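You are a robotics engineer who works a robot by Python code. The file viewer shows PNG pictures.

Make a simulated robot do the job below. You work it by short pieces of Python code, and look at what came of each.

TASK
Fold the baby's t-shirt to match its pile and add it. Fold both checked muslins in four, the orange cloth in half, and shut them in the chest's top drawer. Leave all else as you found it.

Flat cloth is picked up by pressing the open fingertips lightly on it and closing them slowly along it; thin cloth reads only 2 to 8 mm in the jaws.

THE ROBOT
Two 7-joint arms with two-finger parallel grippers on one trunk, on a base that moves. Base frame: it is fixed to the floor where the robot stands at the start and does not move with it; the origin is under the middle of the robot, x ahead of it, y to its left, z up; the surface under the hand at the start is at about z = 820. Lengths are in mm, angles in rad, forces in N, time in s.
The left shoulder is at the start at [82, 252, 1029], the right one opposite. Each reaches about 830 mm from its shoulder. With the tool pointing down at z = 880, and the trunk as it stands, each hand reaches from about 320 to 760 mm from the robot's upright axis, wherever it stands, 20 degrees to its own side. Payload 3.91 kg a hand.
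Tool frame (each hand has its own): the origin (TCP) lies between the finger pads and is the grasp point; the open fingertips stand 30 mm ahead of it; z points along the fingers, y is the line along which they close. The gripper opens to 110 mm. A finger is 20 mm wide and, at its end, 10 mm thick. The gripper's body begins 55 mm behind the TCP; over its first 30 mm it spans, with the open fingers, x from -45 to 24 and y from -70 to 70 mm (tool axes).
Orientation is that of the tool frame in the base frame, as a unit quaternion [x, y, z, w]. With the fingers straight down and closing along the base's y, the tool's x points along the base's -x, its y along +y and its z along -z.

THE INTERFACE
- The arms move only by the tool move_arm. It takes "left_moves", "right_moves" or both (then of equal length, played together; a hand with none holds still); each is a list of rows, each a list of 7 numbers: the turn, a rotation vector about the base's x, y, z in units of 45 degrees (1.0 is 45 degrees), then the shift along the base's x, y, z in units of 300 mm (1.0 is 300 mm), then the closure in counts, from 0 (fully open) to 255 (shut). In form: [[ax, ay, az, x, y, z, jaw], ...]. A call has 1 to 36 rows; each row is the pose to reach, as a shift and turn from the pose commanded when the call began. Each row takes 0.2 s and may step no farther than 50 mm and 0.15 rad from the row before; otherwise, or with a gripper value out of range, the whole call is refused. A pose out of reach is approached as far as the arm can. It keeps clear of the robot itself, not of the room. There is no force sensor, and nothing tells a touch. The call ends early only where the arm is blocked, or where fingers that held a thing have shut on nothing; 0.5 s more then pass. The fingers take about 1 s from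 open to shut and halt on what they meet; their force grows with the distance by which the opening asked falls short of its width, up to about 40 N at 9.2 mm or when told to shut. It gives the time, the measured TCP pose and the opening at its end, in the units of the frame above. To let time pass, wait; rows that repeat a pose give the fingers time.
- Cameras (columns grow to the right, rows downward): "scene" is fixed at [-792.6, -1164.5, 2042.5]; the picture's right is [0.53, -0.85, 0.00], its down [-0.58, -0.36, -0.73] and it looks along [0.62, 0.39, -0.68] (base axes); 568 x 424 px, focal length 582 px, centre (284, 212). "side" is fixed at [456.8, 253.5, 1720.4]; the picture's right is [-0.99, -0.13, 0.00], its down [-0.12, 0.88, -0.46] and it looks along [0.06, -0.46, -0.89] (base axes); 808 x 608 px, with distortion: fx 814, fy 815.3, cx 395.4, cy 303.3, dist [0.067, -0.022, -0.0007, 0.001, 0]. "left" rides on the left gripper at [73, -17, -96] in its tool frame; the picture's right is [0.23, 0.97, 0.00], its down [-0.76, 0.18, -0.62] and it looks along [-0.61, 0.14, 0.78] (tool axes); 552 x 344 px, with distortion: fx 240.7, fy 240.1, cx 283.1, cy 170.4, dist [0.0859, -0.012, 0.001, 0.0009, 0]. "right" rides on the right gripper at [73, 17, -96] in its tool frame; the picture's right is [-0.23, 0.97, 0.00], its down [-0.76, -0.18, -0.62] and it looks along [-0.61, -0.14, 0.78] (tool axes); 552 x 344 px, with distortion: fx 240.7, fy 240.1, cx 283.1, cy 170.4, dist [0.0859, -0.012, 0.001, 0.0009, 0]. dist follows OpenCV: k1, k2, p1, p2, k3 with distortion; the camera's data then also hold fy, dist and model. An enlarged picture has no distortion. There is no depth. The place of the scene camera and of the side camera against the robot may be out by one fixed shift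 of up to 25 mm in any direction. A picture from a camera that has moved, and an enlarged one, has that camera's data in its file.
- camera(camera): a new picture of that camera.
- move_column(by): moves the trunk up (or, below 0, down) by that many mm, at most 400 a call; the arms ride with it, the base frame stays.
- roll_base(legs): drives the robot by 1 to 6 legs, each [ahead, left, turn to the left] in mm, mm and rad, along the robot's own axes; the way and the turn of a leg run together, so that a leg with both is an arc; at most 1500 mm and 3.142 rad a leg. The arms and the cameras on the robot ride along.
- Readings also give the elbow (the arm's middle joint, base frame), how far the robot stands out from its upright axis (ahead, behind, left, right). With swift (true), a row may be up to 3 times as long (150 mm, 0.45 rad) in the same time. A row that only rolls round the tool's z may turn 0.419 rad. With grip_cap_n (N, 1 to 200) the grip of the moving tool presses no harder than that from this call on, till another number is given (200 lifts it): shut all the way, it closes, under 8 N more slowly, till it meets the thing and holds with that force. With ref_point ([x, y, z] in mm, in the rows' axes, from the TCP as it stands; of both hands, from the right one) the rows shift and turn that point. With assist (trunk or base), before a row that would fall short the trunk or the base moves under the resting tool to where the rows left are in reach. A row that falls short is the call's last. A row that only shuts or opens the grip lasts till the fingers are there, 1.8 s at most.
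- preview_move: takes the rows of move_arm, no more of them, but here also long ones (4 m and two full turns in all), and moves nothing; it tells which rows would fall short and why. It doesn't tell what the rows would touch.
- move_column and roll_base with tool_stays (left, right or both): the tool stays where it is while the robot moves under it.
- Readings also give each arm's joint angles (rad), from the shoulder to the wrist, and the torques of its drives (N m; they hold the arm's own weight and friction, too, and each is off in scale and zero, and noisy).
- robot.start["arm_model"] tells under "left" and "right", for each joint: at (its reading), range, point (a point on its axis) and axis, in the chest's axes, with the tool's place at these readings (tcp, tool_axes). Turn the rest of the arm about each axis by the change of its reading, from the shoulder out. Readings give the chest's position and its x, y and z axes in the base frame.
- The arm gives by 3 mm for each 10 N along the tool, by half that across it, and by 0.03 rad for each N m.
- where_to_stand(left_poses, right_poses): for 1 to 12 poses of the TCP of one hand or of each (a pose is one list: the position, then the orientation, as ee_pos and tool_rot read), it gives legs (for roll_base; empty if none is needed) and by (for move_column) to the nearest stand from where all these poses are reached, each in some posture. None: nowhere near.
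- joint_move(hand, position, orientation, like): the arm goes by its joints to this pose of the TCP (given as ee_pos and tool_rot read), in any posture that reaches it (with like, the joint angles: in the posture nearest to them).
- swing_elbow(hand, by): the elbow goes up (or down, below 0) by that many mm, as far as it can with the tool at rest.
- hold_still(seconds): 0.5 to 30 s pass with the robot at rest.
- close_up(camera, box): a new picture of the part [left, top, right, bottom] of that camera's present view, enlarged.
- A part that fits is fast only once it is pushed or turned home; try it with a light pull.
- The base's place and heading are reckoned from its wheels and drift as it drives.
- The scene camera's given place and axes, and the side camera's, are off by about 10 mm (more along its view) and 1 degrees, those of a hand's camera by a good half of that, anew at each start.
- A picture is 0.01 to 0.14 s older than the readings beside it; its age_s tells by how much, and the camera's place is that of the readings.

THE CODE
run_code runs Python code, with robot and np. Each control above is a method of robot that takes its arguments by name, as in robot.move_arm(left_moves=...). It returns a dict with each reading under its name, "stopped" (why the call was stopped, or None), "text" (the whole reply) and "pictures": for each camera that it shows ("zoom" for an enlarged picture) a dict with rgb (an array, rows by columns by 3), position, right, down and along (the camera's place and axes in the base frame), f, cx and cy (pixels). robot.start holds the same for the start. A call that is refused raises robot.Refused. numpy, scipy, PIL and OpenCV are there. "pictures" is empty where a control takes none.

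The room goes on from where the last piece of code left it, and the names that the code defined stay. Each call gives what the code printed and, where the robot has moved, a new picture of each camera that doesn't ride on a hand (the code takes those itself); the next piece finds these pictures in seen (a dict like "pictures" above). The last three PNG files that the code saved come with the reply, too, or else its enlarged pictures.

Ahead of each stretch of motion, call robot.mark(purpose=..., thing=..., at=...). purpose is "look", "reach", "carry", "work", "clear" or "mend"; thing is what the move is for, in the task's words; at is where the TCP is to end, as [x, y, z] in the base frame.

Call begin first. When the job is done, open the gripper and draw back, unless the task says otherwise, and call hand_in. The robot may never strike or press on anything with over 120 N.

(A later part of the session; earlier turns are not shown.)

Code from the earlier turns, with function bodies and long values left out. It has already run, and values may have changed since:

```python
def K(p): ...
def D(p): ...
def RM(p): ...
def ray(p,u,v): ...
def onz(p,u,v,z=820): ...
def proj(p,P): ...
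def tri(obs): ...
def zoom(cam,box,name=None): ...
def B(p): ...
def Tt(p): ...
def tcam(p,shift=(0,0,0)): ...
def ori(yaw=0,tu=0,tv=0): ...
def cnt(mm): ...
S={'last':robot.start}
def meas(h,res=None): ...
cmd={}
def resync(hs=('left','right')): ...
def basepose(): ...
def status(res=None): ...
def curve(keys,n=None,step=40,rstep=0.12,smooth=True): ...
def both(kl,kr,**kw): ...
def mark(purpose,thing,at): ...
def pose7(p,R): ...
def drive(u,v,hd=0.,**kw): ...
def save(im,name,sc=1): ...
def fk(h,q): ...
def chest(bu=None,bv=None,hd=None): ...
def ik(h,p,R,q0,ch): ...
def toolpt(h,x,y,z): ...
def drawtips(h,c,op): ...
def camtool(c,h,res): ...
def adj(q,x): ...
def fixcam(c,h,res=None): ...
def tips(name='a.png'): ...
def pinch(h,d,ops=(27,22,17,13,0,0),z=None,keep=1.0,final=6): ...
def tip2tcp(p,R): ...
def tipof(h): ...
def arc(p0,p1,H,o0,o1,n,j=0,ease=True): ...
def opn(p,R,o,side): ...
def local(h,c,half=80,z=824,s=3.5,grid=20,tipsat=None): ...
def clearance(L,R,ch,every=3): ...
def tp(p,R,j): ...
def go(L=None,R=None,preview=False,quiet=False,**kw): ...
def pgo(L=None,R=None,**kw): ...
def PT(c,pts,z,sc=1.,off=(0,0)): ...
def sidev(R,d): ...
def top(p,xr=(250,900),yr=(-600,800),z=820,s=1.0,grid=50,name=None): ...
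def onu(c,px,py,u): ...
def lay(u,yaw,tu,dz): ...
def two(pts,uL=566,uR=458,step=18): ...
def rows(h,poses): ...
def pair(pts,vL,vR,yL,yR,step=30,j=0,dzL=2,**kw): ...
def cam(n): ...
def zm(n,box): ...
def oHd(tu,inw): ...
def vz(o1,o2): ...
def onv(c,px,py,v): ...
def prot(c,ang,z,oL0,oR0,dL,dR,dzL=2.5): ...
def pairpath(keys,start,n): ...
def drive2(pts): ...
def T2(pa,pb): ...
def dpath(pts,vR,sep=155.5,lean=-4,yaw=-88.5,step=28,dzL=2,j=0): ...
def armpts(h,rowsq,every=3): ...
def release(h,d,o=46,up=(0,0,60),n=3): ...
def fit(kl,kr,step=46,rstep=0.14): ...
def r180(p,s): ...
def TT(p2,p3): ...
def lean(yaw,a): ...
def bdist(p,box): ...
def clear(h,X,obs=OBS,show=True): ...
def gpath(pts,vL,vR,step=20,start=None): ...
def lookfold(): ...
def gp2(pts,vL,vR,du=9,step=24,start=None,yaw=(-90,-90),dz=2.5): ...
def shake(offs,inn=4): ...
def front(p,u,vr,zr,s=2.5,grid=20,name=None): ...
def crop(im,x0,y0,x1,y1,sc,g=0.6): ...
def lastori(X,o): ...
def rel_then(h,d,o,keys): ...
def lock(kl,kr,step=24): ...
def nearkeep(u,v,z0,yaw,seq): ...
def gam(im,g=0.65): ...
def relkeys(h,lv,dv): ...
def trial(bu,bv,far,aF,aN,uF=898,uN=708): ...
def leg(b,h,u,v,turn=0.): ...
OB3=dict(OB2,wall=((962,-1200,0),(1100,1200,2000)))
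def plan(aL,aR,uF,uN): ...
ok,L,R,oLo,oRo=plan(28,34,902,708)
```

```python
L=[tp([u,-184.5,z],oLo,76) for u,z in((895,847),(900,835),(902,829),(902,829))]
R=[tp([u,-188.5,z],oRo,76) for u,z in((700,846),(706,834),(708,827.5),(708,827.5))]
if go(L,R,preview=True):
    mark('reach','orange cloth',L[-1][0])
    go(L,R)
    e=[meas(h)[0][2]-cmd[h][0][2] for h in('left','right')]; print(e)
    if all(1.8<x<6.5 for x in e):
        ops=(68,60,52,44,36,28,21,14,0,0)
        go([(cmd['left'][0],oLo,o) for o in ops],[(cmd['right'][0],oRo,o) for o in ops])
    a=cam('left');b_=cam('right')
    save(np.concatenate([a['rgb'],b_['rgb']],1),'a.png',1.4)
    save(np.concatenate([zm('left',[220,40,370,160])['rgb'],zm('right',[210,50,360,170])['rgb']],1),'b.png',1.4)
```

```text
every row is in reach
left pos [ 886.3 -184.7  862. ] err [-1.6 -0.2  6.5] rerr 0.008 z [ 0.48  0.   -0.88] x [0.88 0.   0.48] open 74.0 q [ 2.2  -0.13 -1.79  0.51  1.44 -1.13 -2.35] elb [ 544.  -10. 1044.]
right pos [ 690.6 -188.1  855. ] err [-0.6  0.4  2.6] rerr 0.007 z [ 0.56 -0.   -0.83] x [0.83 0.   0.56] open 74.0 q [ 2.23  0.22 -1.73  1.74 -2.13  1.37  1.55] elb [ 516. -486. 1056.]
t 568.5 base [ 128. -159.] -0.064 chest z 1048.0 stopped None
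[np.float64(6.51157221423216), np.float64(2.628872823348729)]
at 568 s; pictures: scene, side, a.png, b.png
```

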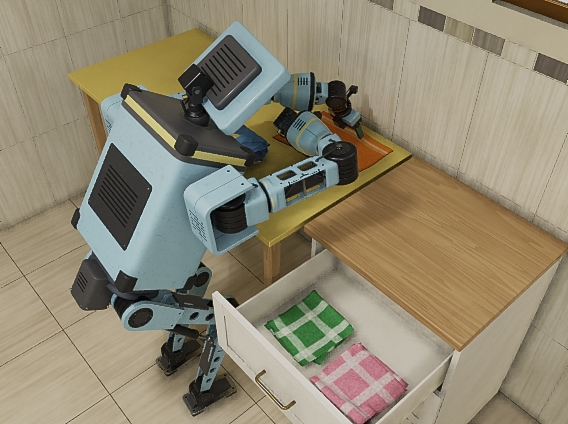

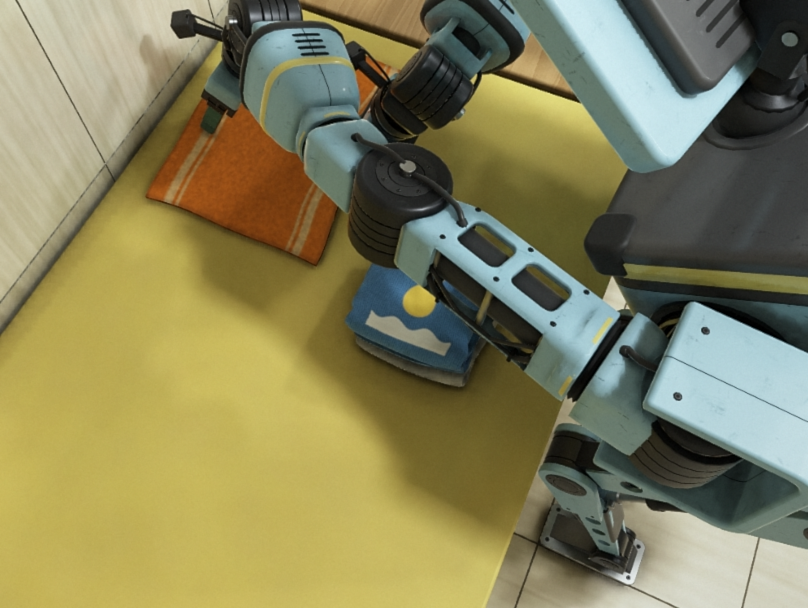

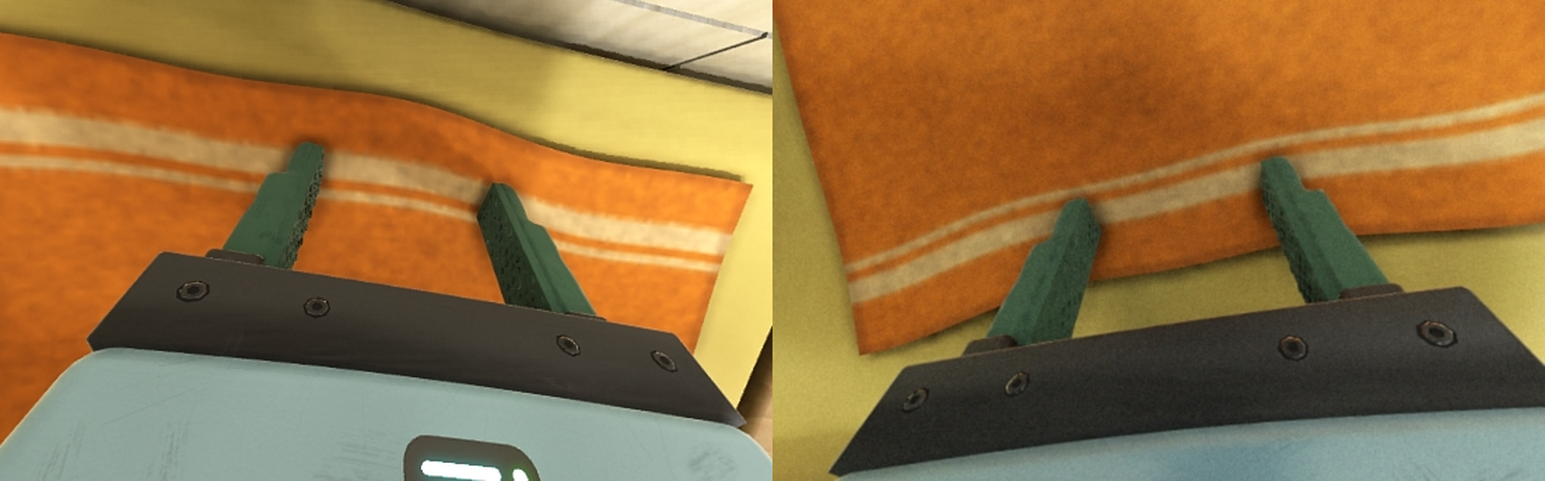

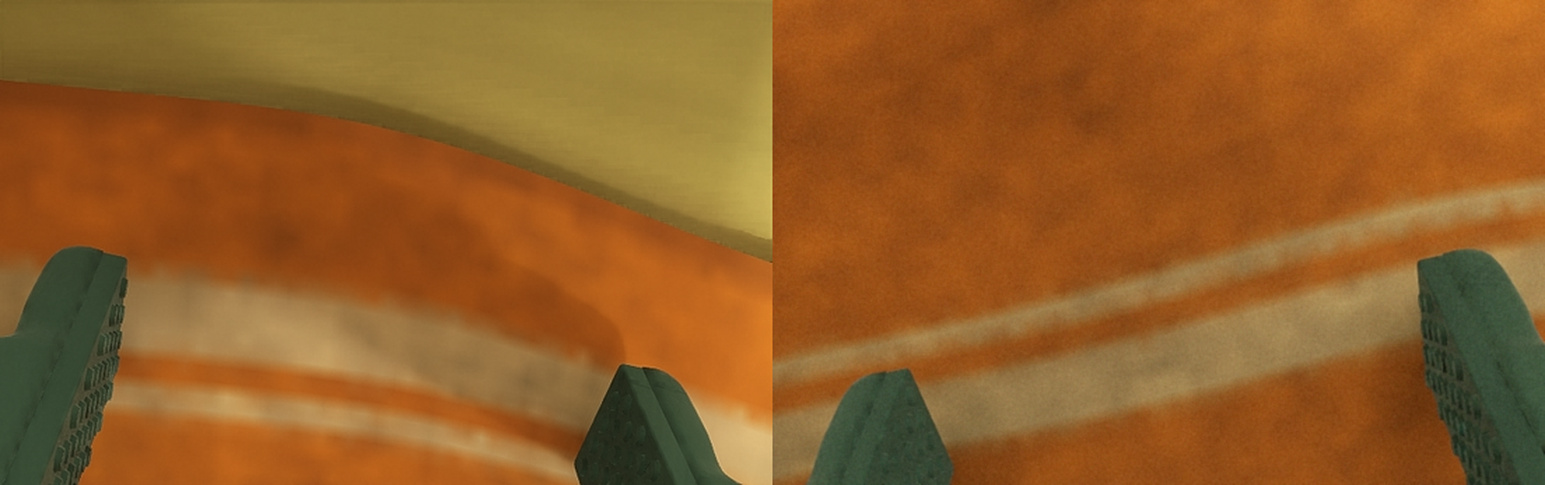

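```python
ops=(68,60,52,44,36,28,21,14,0,0)
go([(cmd['left'][0]+[0,0,3],oLo,o) for o in ops],[(cmd['right'][0]+[0,0,-0.5],oRo,o) for o in ops])
a=cam('left');b_=cam('right')
save(np.concatenate([a['rgb'],b_['rgb']],1),'a.png',1.4)
save(np.concatenate([zm('left',[220,40,370,160])['rgb'],zm('right',[210,50,360,170])['rgb']],1),'b.png',1.4)
```

```text
left pos [ 887.2 -184.5  862.3] err [-0.7 -0.   3.8] rerr 0.003 z [ 0.47  0.   -0.88] x [ 0.88 -0.    0.47] open 7.2 q [ 2.2  -0.14 -1.78  0.49  1.44 -1.14 -2.37] elb [ 543.  -13. 1043.]
right pos [ 691.  -187.8  855.1] err [-0.2  0.7  3.2] rerr 0.006 z [ 0.56  0.   -0.83] x [0.83 0.   0.56] open 7.5 q [ 2.23  0.23 -1.73  1.74 -2.13  1.37  1.54] elb [ 516. -486. 1056.]
t 577.5 base [ 128. -159.] -0.064 chest z 1047.6 stopped None
at 578 s; pictures: scene, side, a.png, b.png
```

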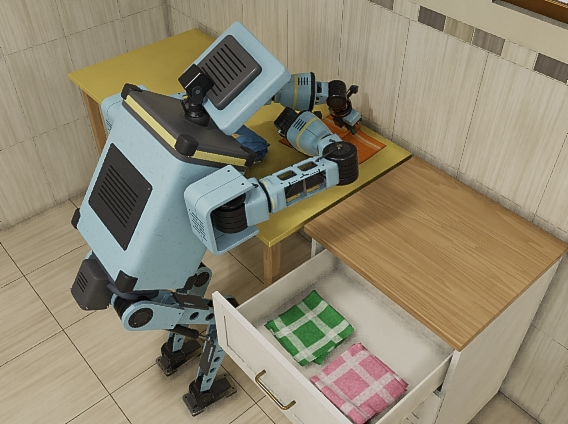

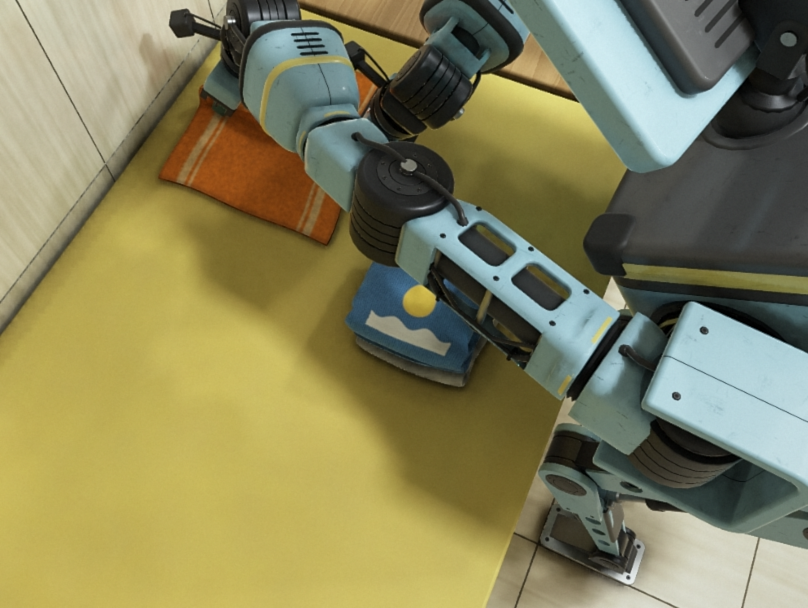

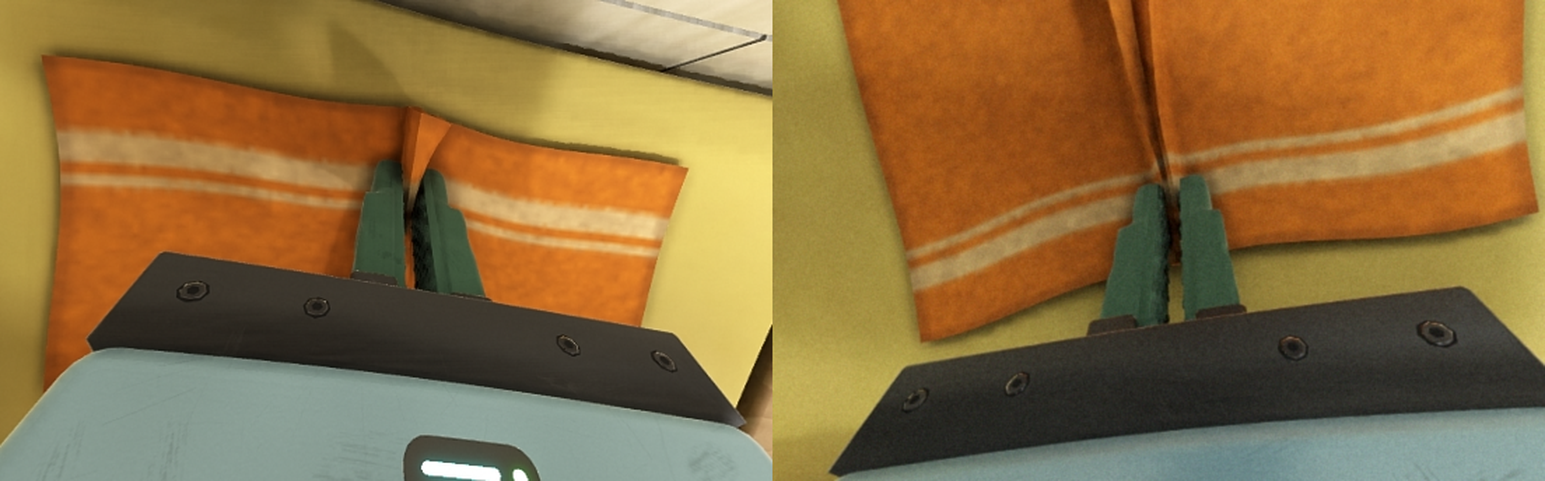

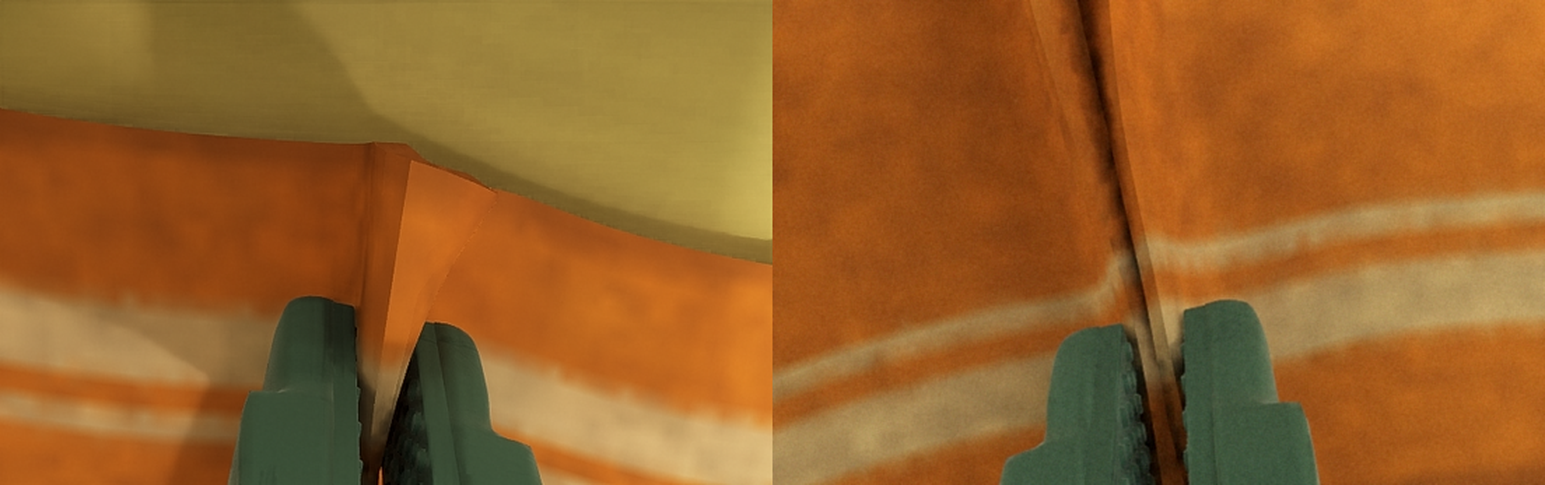

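```python
save(gam(zm('right',[200,0,360,200])['rgb'],0.75),'a.png',2.4)
i2=top(cam('right'),xr=(640,800),yr=(-340,-40),z=826,s=3,grid=20); i1=top(cam('left'),xr=(820,980),yr=(-340,-40),z=830,s=3,grid=20)
save(np.concatenate([i1,i2],0),'b.png')
```

```text
at 578 s; pictures: a.png, b.png
```

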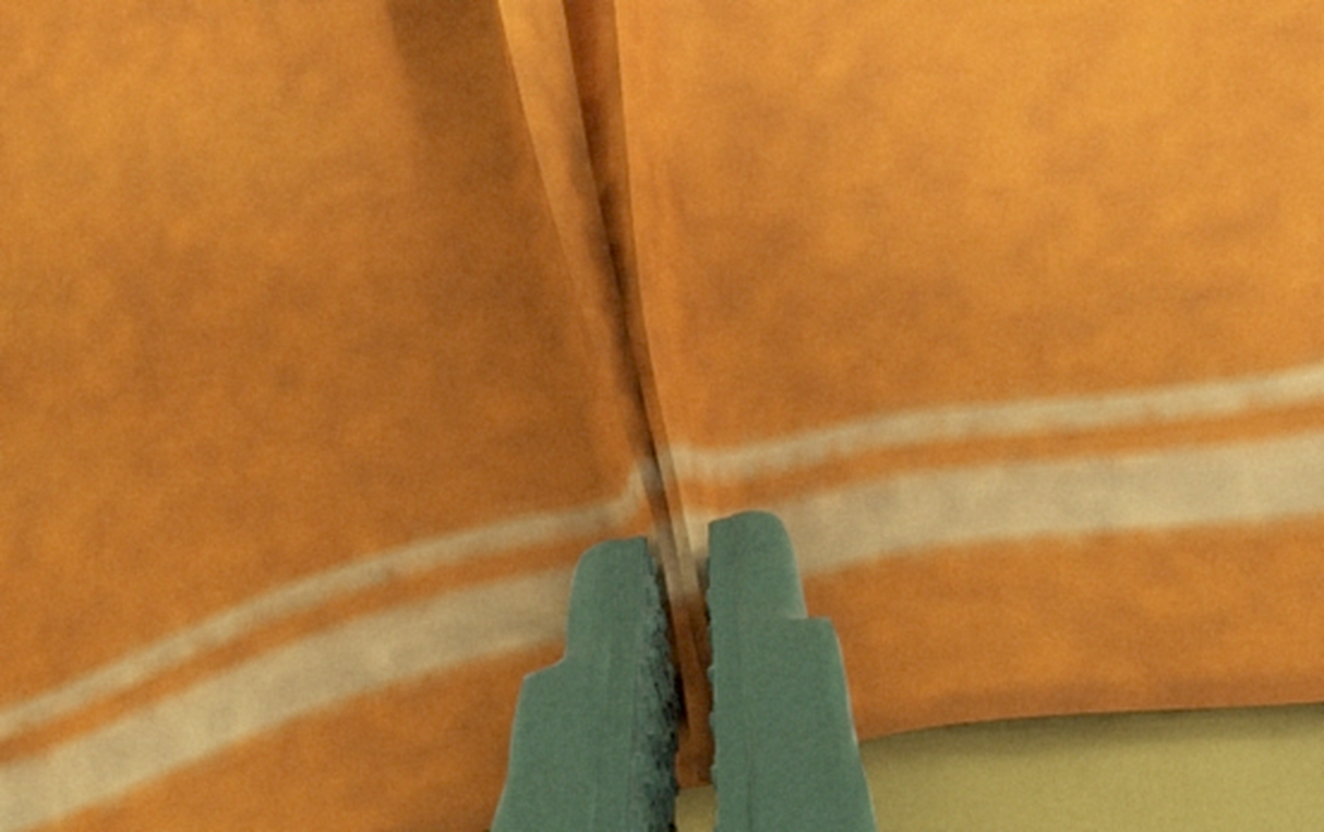

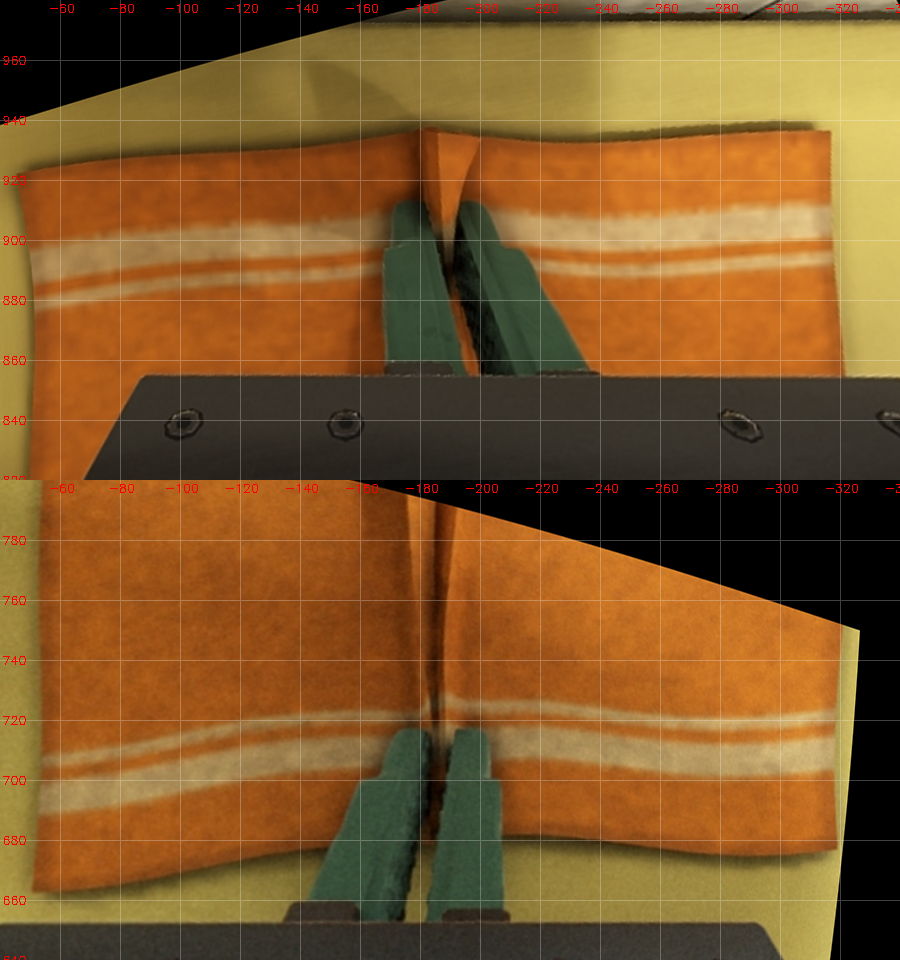

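```python
pL=cmd['left'][0]; pR=cmd['right'][0]
seq=[(0,30),(0,54),(0,78),(7,78),(7,52),(0,52),(0,52)]
mark('mend','orange cloth',pL)
go([(pL+[0,0,dz],oLo,o) for dz,o in seq],[(pR+[0,0,dz],oRo,o) for dz,o in seq])
a=cam('left');b_=cam('right')
save(np.concatenate([a['rgb'],b_['rgb']],1),'a.png',1.4)
i2=top(b_,xr=(640,800),yr=(-370,0),z=826,s=2.6,grid=20); i1=top(a,xr=(820,980),yr=(-370,0),z=830,s=2.6,grid=20)
save(np.concatenate([i1,i2],0),'b.png')
```

```text
left pos [ 887.7 -184.8  862.6] err [-0.2 -0.3  4.1] rerr 0.005 z [ 0.47  0.   -0.88] x [ 0.88 -0.    0.47] open 51.5 q [ 2.2  -0.14 -1.78  0.48  1.44 -1.14 -2.37] elb [ 543.  -13. 1043.]
right pos [ 691.1 -188.6  854.9] err [-0.2 -0.1  3. ] rerr 0.005 z [ 0.56  0.   -0.83] x [0.83 0.   0.56] open 51.8 q [ 2.23  0.23 -1.72  1.74 -2.13  1.38  1.54] elb [ 516. -486. 1055.]
t 589.3 base [ 128. -159.] -0.064 chest z 1047.7 stopped None
at 589 s; pictures: scene, side, a.png, b.png
```

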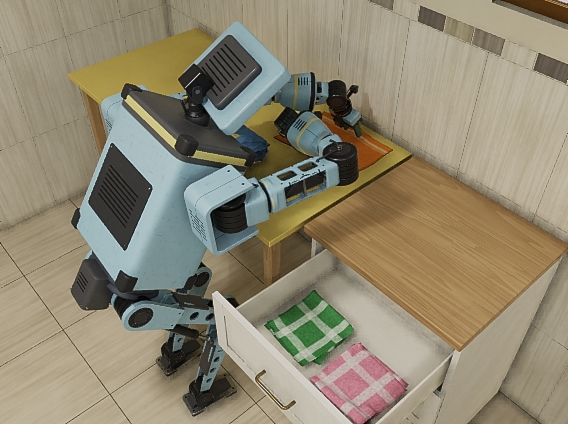

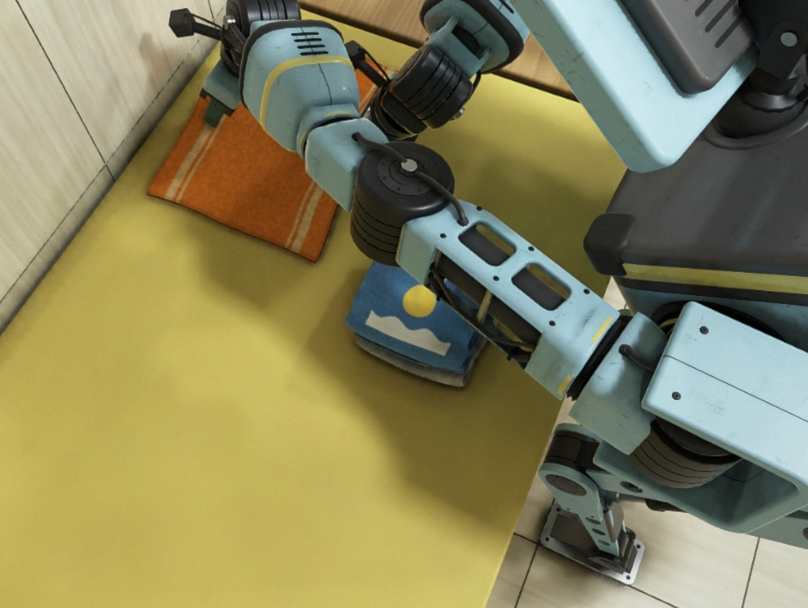

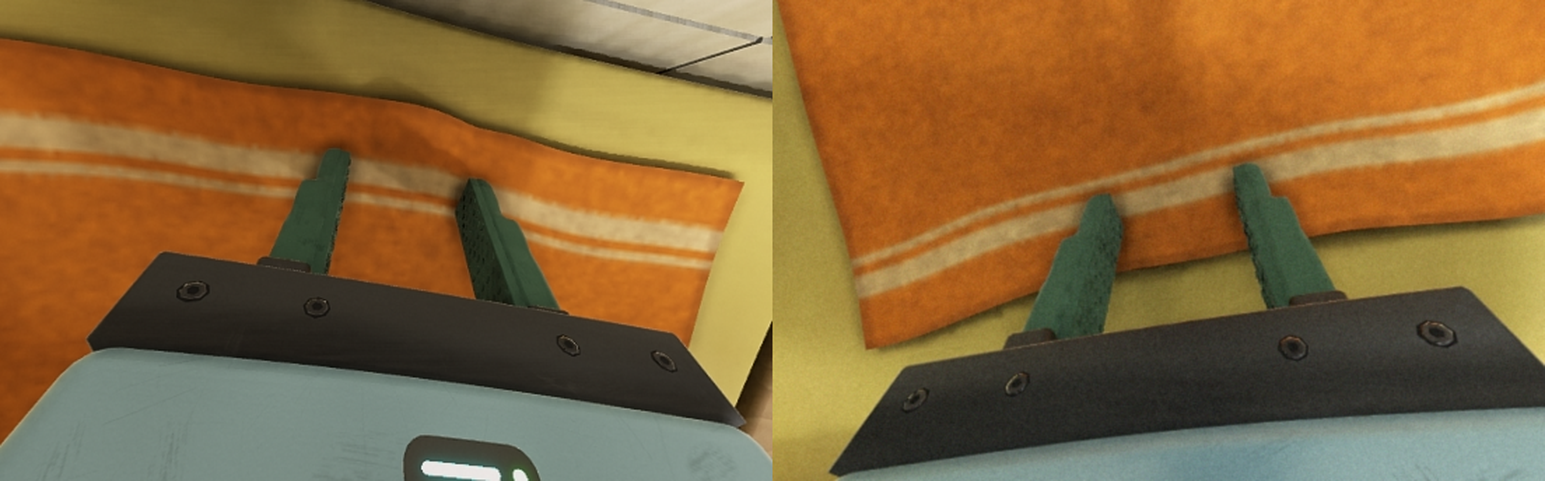

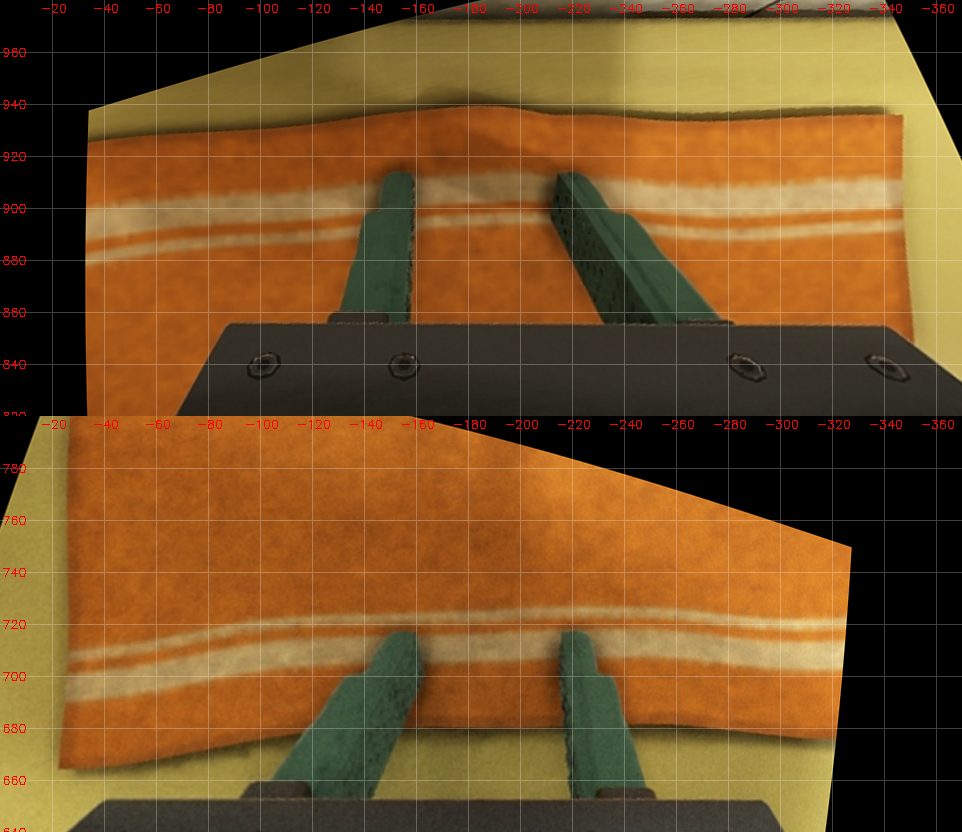

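```python
ops=(43,34,25,16,0)
mark('work','orange cloth',pL)
go([(pL,oLo,o) for o in ops],[(pR,oRo,o) for o in ops])
a=cam('left');b_=cam('right')
save(np.concatenate([a['rgb'],b_['rgb']],1),'a.png',1.4)
save(np.concatenate([zm('left',[220,40,370,160])['rgb'],zm('right',[210,50,360,170])['rgb']],1),'b.png',1.4)
```

```text
left pos [ 887.2 -184.6  862.4] err [-0.7 -0.1  3.9] rerr 0.002 z [ 0.47 -0.   -0.88] x [0.88 0.   0.47] open 7.0 q [ 2.2  -0.14 -1.77  0.5   1.44 -1.14 -2.37] elb [ 543.  -12. 1043.]
right pos [ 690.8 -188.1  854.6] err [-0.4  0.4  2.7] rerr 0.013 z [ 0.57  0.   -0.82] x [0.82 0.   0.57] open 4.0 q [ 2.22  0.23 -1.72  1.75 -2.14  1.38  1.55] elb [ 516. -487. 1054.]
t 596.1 base [ 128. -159.] -0.064 chest z 1047.6 stopped None
at 596 s; pictures: scene, side, a.png, b.png
```

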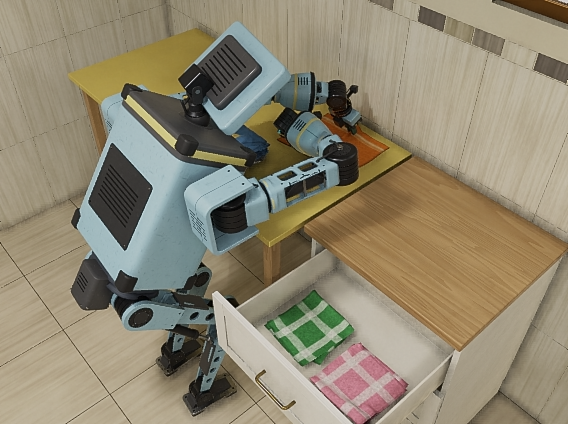

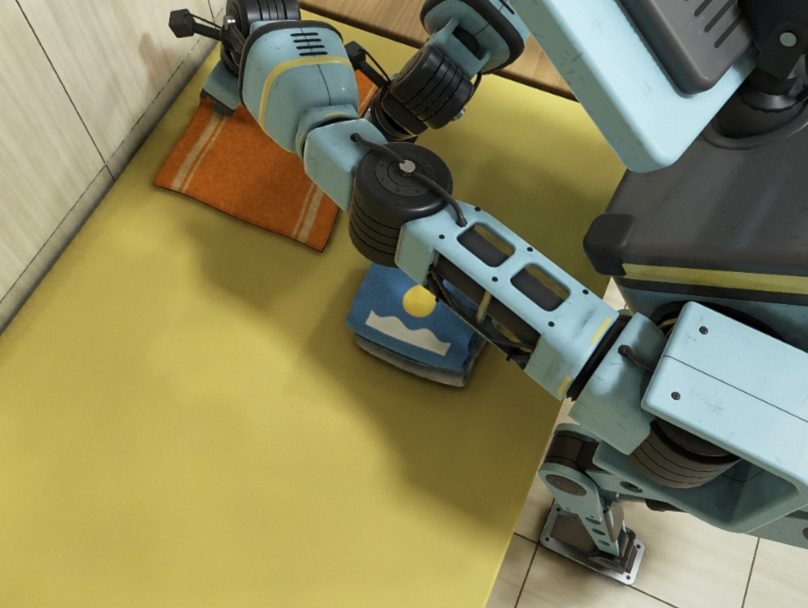

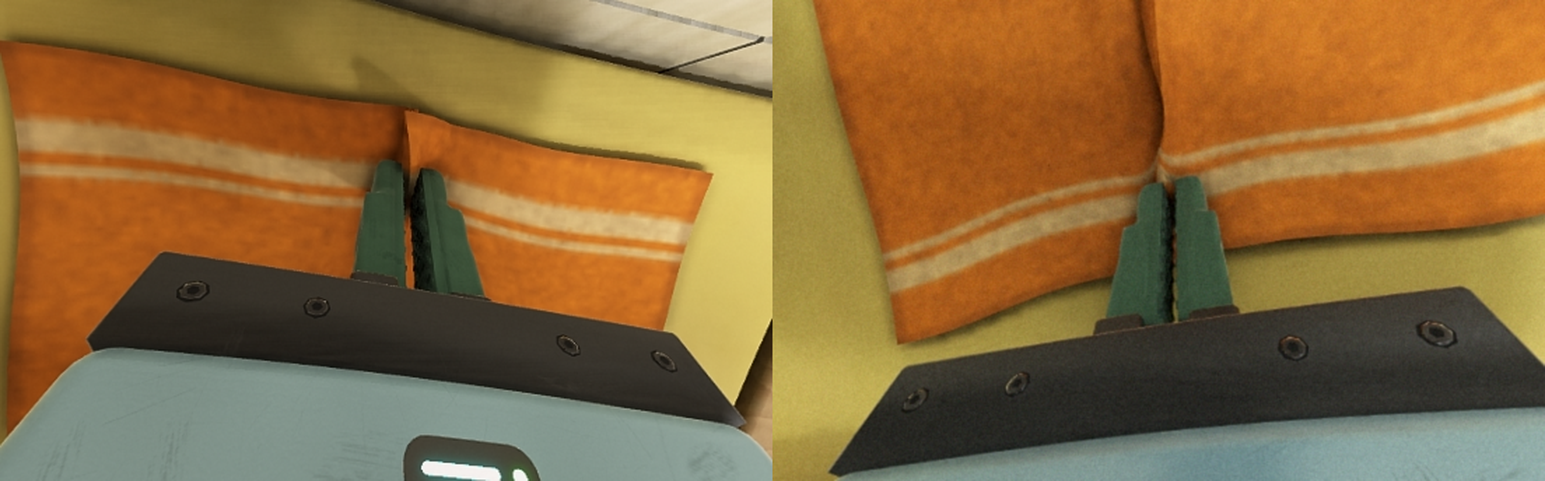

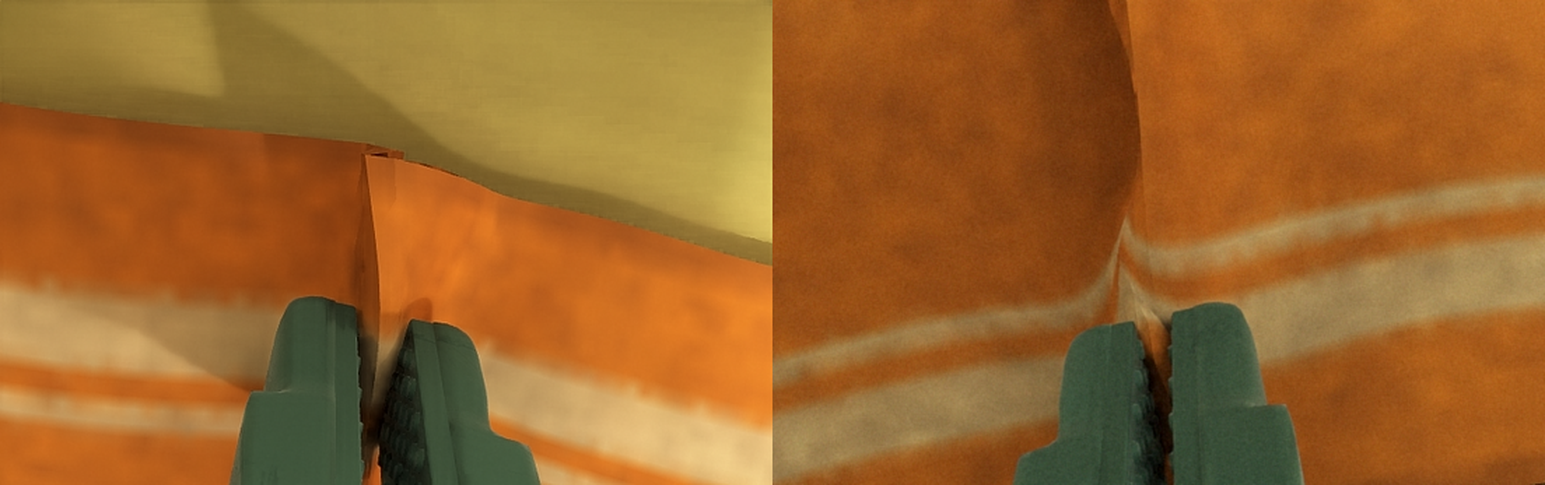

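```python
save(gam(zm('left',[265,60,335,180])['rgb'],0.7),'a.png',2.6)
save(zm('scene',[325,100,375,145]),'b.png',2)
save(zm('side',[170,60,260,140]),'c.png',1.3)
```

```text
at 596 s; pictures: a.png, b.png, c.png
```

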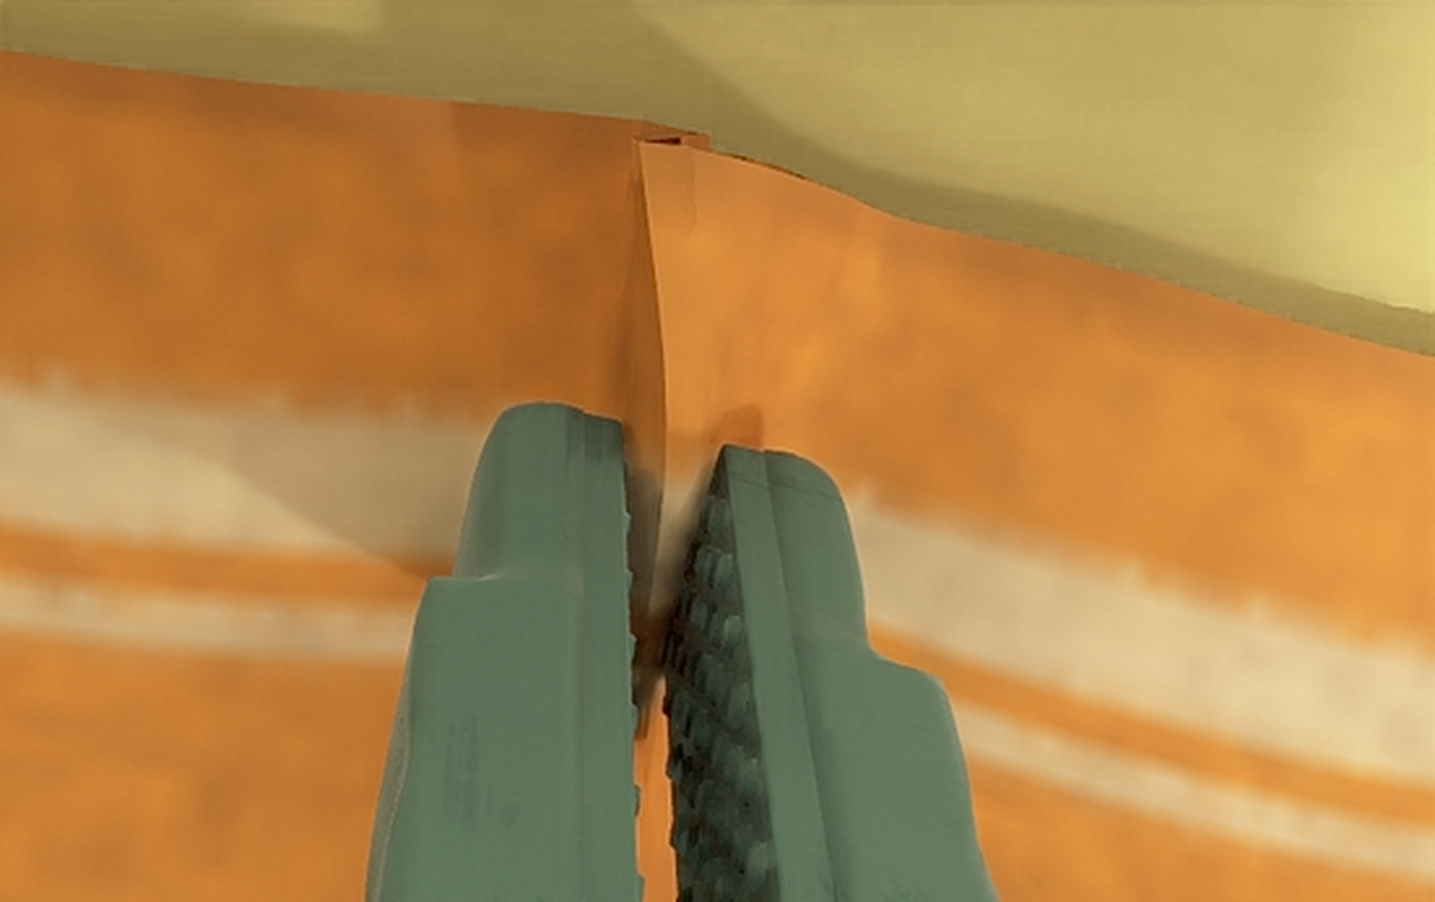

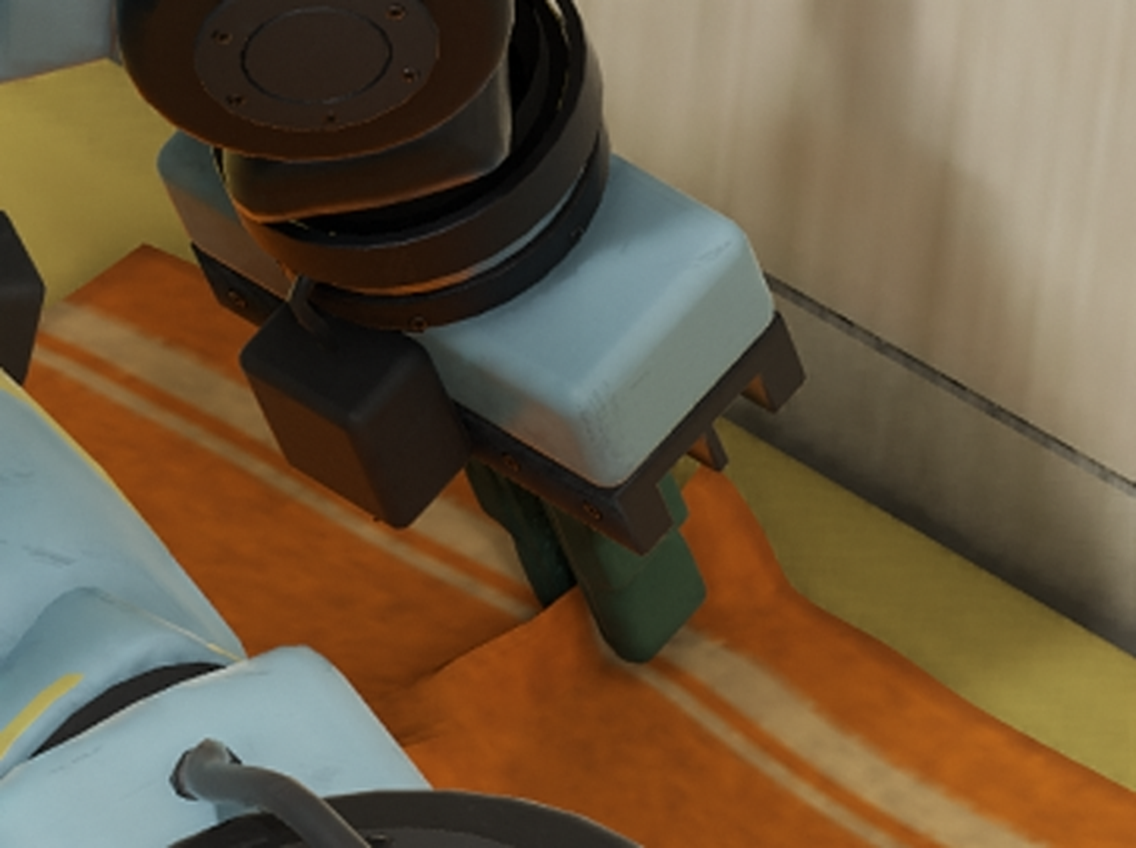

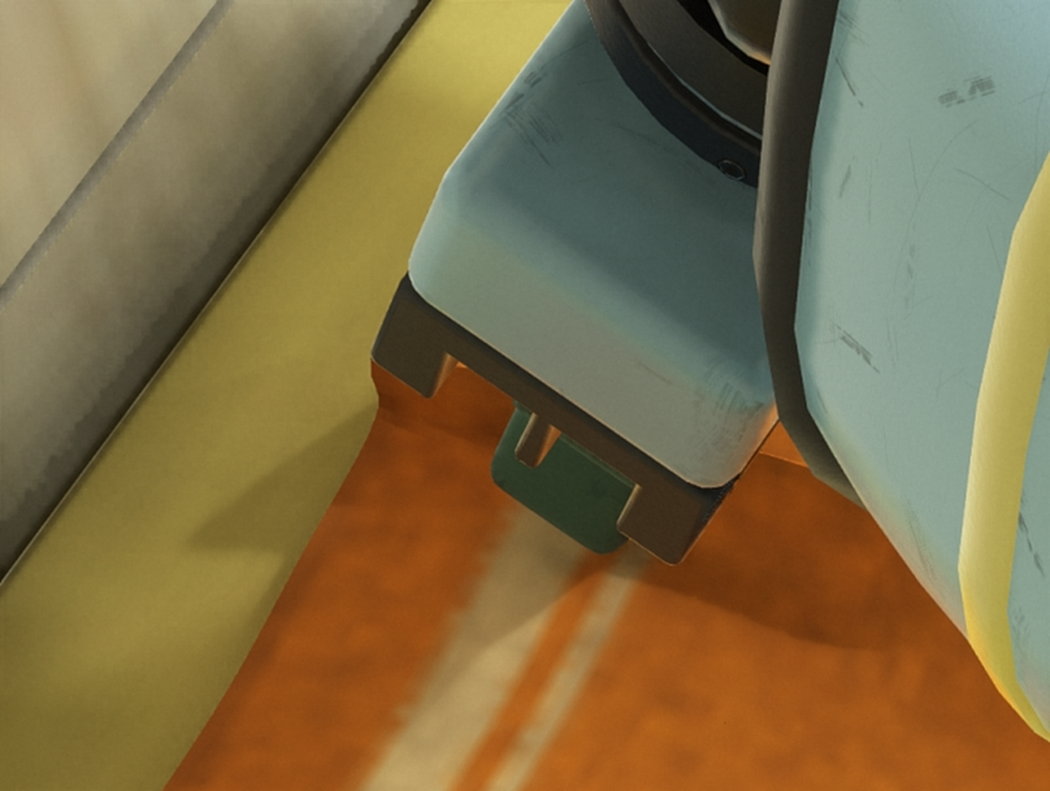

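```python
tl=tipof('left'); tr=tipof('right'); c0=(tl[:2]+tr[:2])/2; print(tl,tr)
dL=np.r_[tl[:2]-c0,0]; dR=np.r_[tr[:2]-c0,0]; z0=tr[2]
A=pairpath([(c0+[-8,0],0,890),(c0+[-35,-3],4,990),((715,-200),35,1058),((605,-215),85,1075)],(c0,0,z0),None)
X=[prot(a[:2],a[2],a[3],oLo,oRo,dL,dR,dzL=tl[2]-z0) for a in A]
L=[x[0] for x in X]; R=[x[1] for x in X]; print(len(L))
L=[(pL+[0,0,6],oLo,0)]+L; R=[(pR+[0,0,6],oRo,0)]+R
clear('left',L,OB3); clear('right',R,OB3)
if go(L,R,preview=True):
    mark('work','orange cloth',L[-1][0])
    go(L,R)
    a=cam('left');b_=cam('right')
    save(np.concatenate([a['rgb'],b_['rgb']],1),'a.png',1.4)
    save(zm('scene',[230,40,380,170]),'c.png',1.8); print(tipof('left'),tipof('right'))
```

```text
[ 902.  -184.5  832. ] [ 708.  -188.5  827. ]
20
left [((33, 0), ('cam', 'wall'))]
right [((36, 0), ('body', 'pile'))]
every row is in reach
left pos [ 612.  -132.3 1107.3] err [ 1.7 -0.1  0.8] rerr 0.009 z [ 0.05  0.47 -0.88] x [0.08 0.88 0.47] open 3.8 q [ 2.9   0.06 -1.86  1.32  2.11 -2.   -0.5 ] elb [ 475.   60. 1253.]
right pos [ 597.2 -328.1 1100.1] err [0.2 0.4 0.2] rerr 0.004 z [ 0.05  0.56 -0.83] x [0.07 0.82 0.56] open 4.0 q [ 2.33  0.75 -1.09  1.75 -1.07  1.57 -0.38] elb [ 431. -642. 1091.]
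t 600.8 base [ 128. -159.] -0.064 chest z 1046.0 stopped None
[ 611.46171765 -118.1948028  1080.        ] [ 598.53828235 -311.8051972  1075.        ]
at 604 s; pictures: scene, side, a.png, c.png
```

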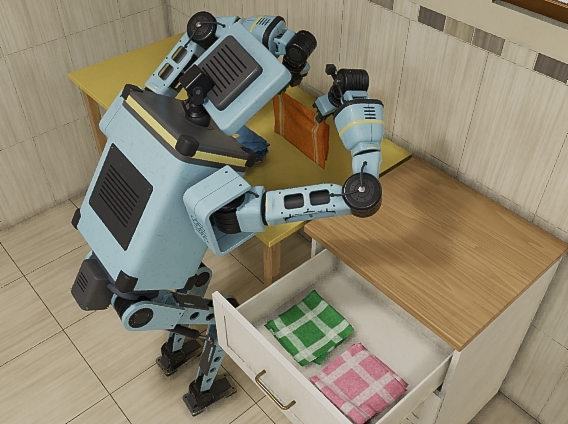

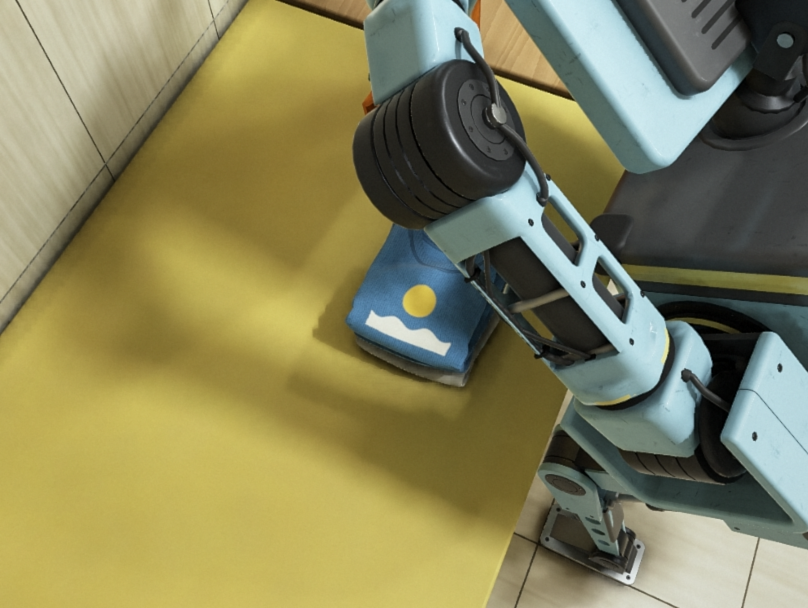

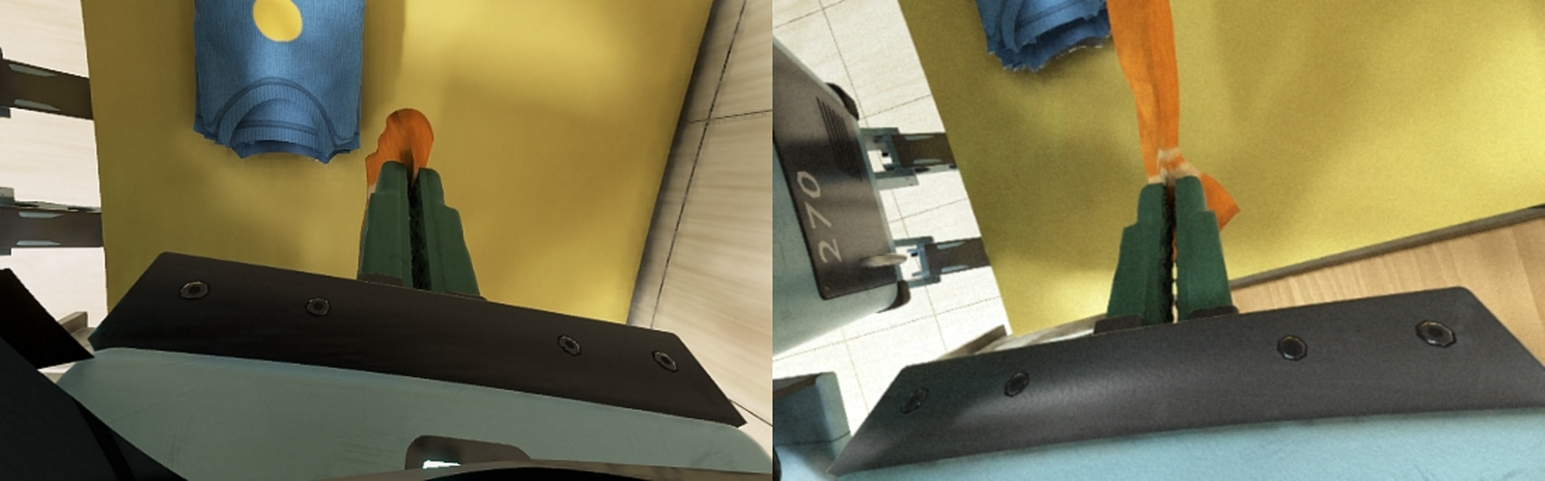

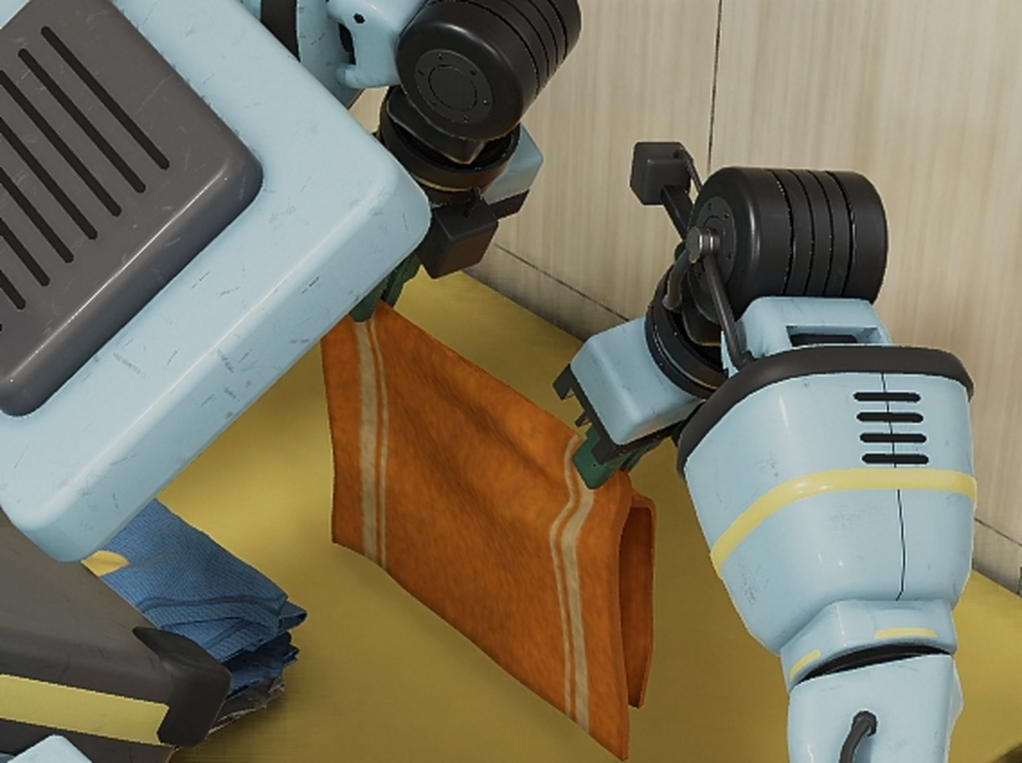

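```python
(b,h)=basepose()
legs=[leg(b,h,-235,-165,-h),leg((-235,-165),0,-245,-720)]
mark('carry','orange cloth',[235,-662,1106])
res=robot.roll_base(legs=legs); S['last']=res; resync(); status(); print(tipof('left'),tipof('right'))
a=cam('left');b_=cam('right')
save(np.concatenate([a['rgb'],b_['rgb']],1),'a.png',1.4)
i1=top(a,xr=(80,620),yr=(-1000,-400),z=583,s=1.2,grid=50); i2=top(b_,xr=(80,620),yr=(-1000,-400),z=583,s=1.2,grid=50)
save(np.concatenate([i1,i2],1),'b.png')
```

```text
left pos [ 240.  -663.6 1106.7] err [0. 0. 0.] rerr 0.000 z [ 0.02  0.47 -0.88] x [0.03 0.88 0.47] open 3.8 q [ 2.9   0.06 -1.86  1.32  2.11 -2.01 -0.5 ] elb [  91. -481. 1253.]
right pos [ 237.9 -860.1 1099.9] err [0. 0. 0.] rerr 0.000 z [ 0.02  0.56 -0.83] x [0.02 0.83 0.56] open 4.0 q [ 2.33  0.75 -1.09  1.75 -1.07  1.57 -0.38] elb [   92. -1183.  1091.]
t 611.5 base [-245. -727.] -0.003 chest z 1045.8 stopped None
[ 240.5849204  -649.61270161 1080.18092867] [ 238.39922446 -843.2101537  1075.12298433]
at 613 s; pictures: scene, side, a.png, b.png
```

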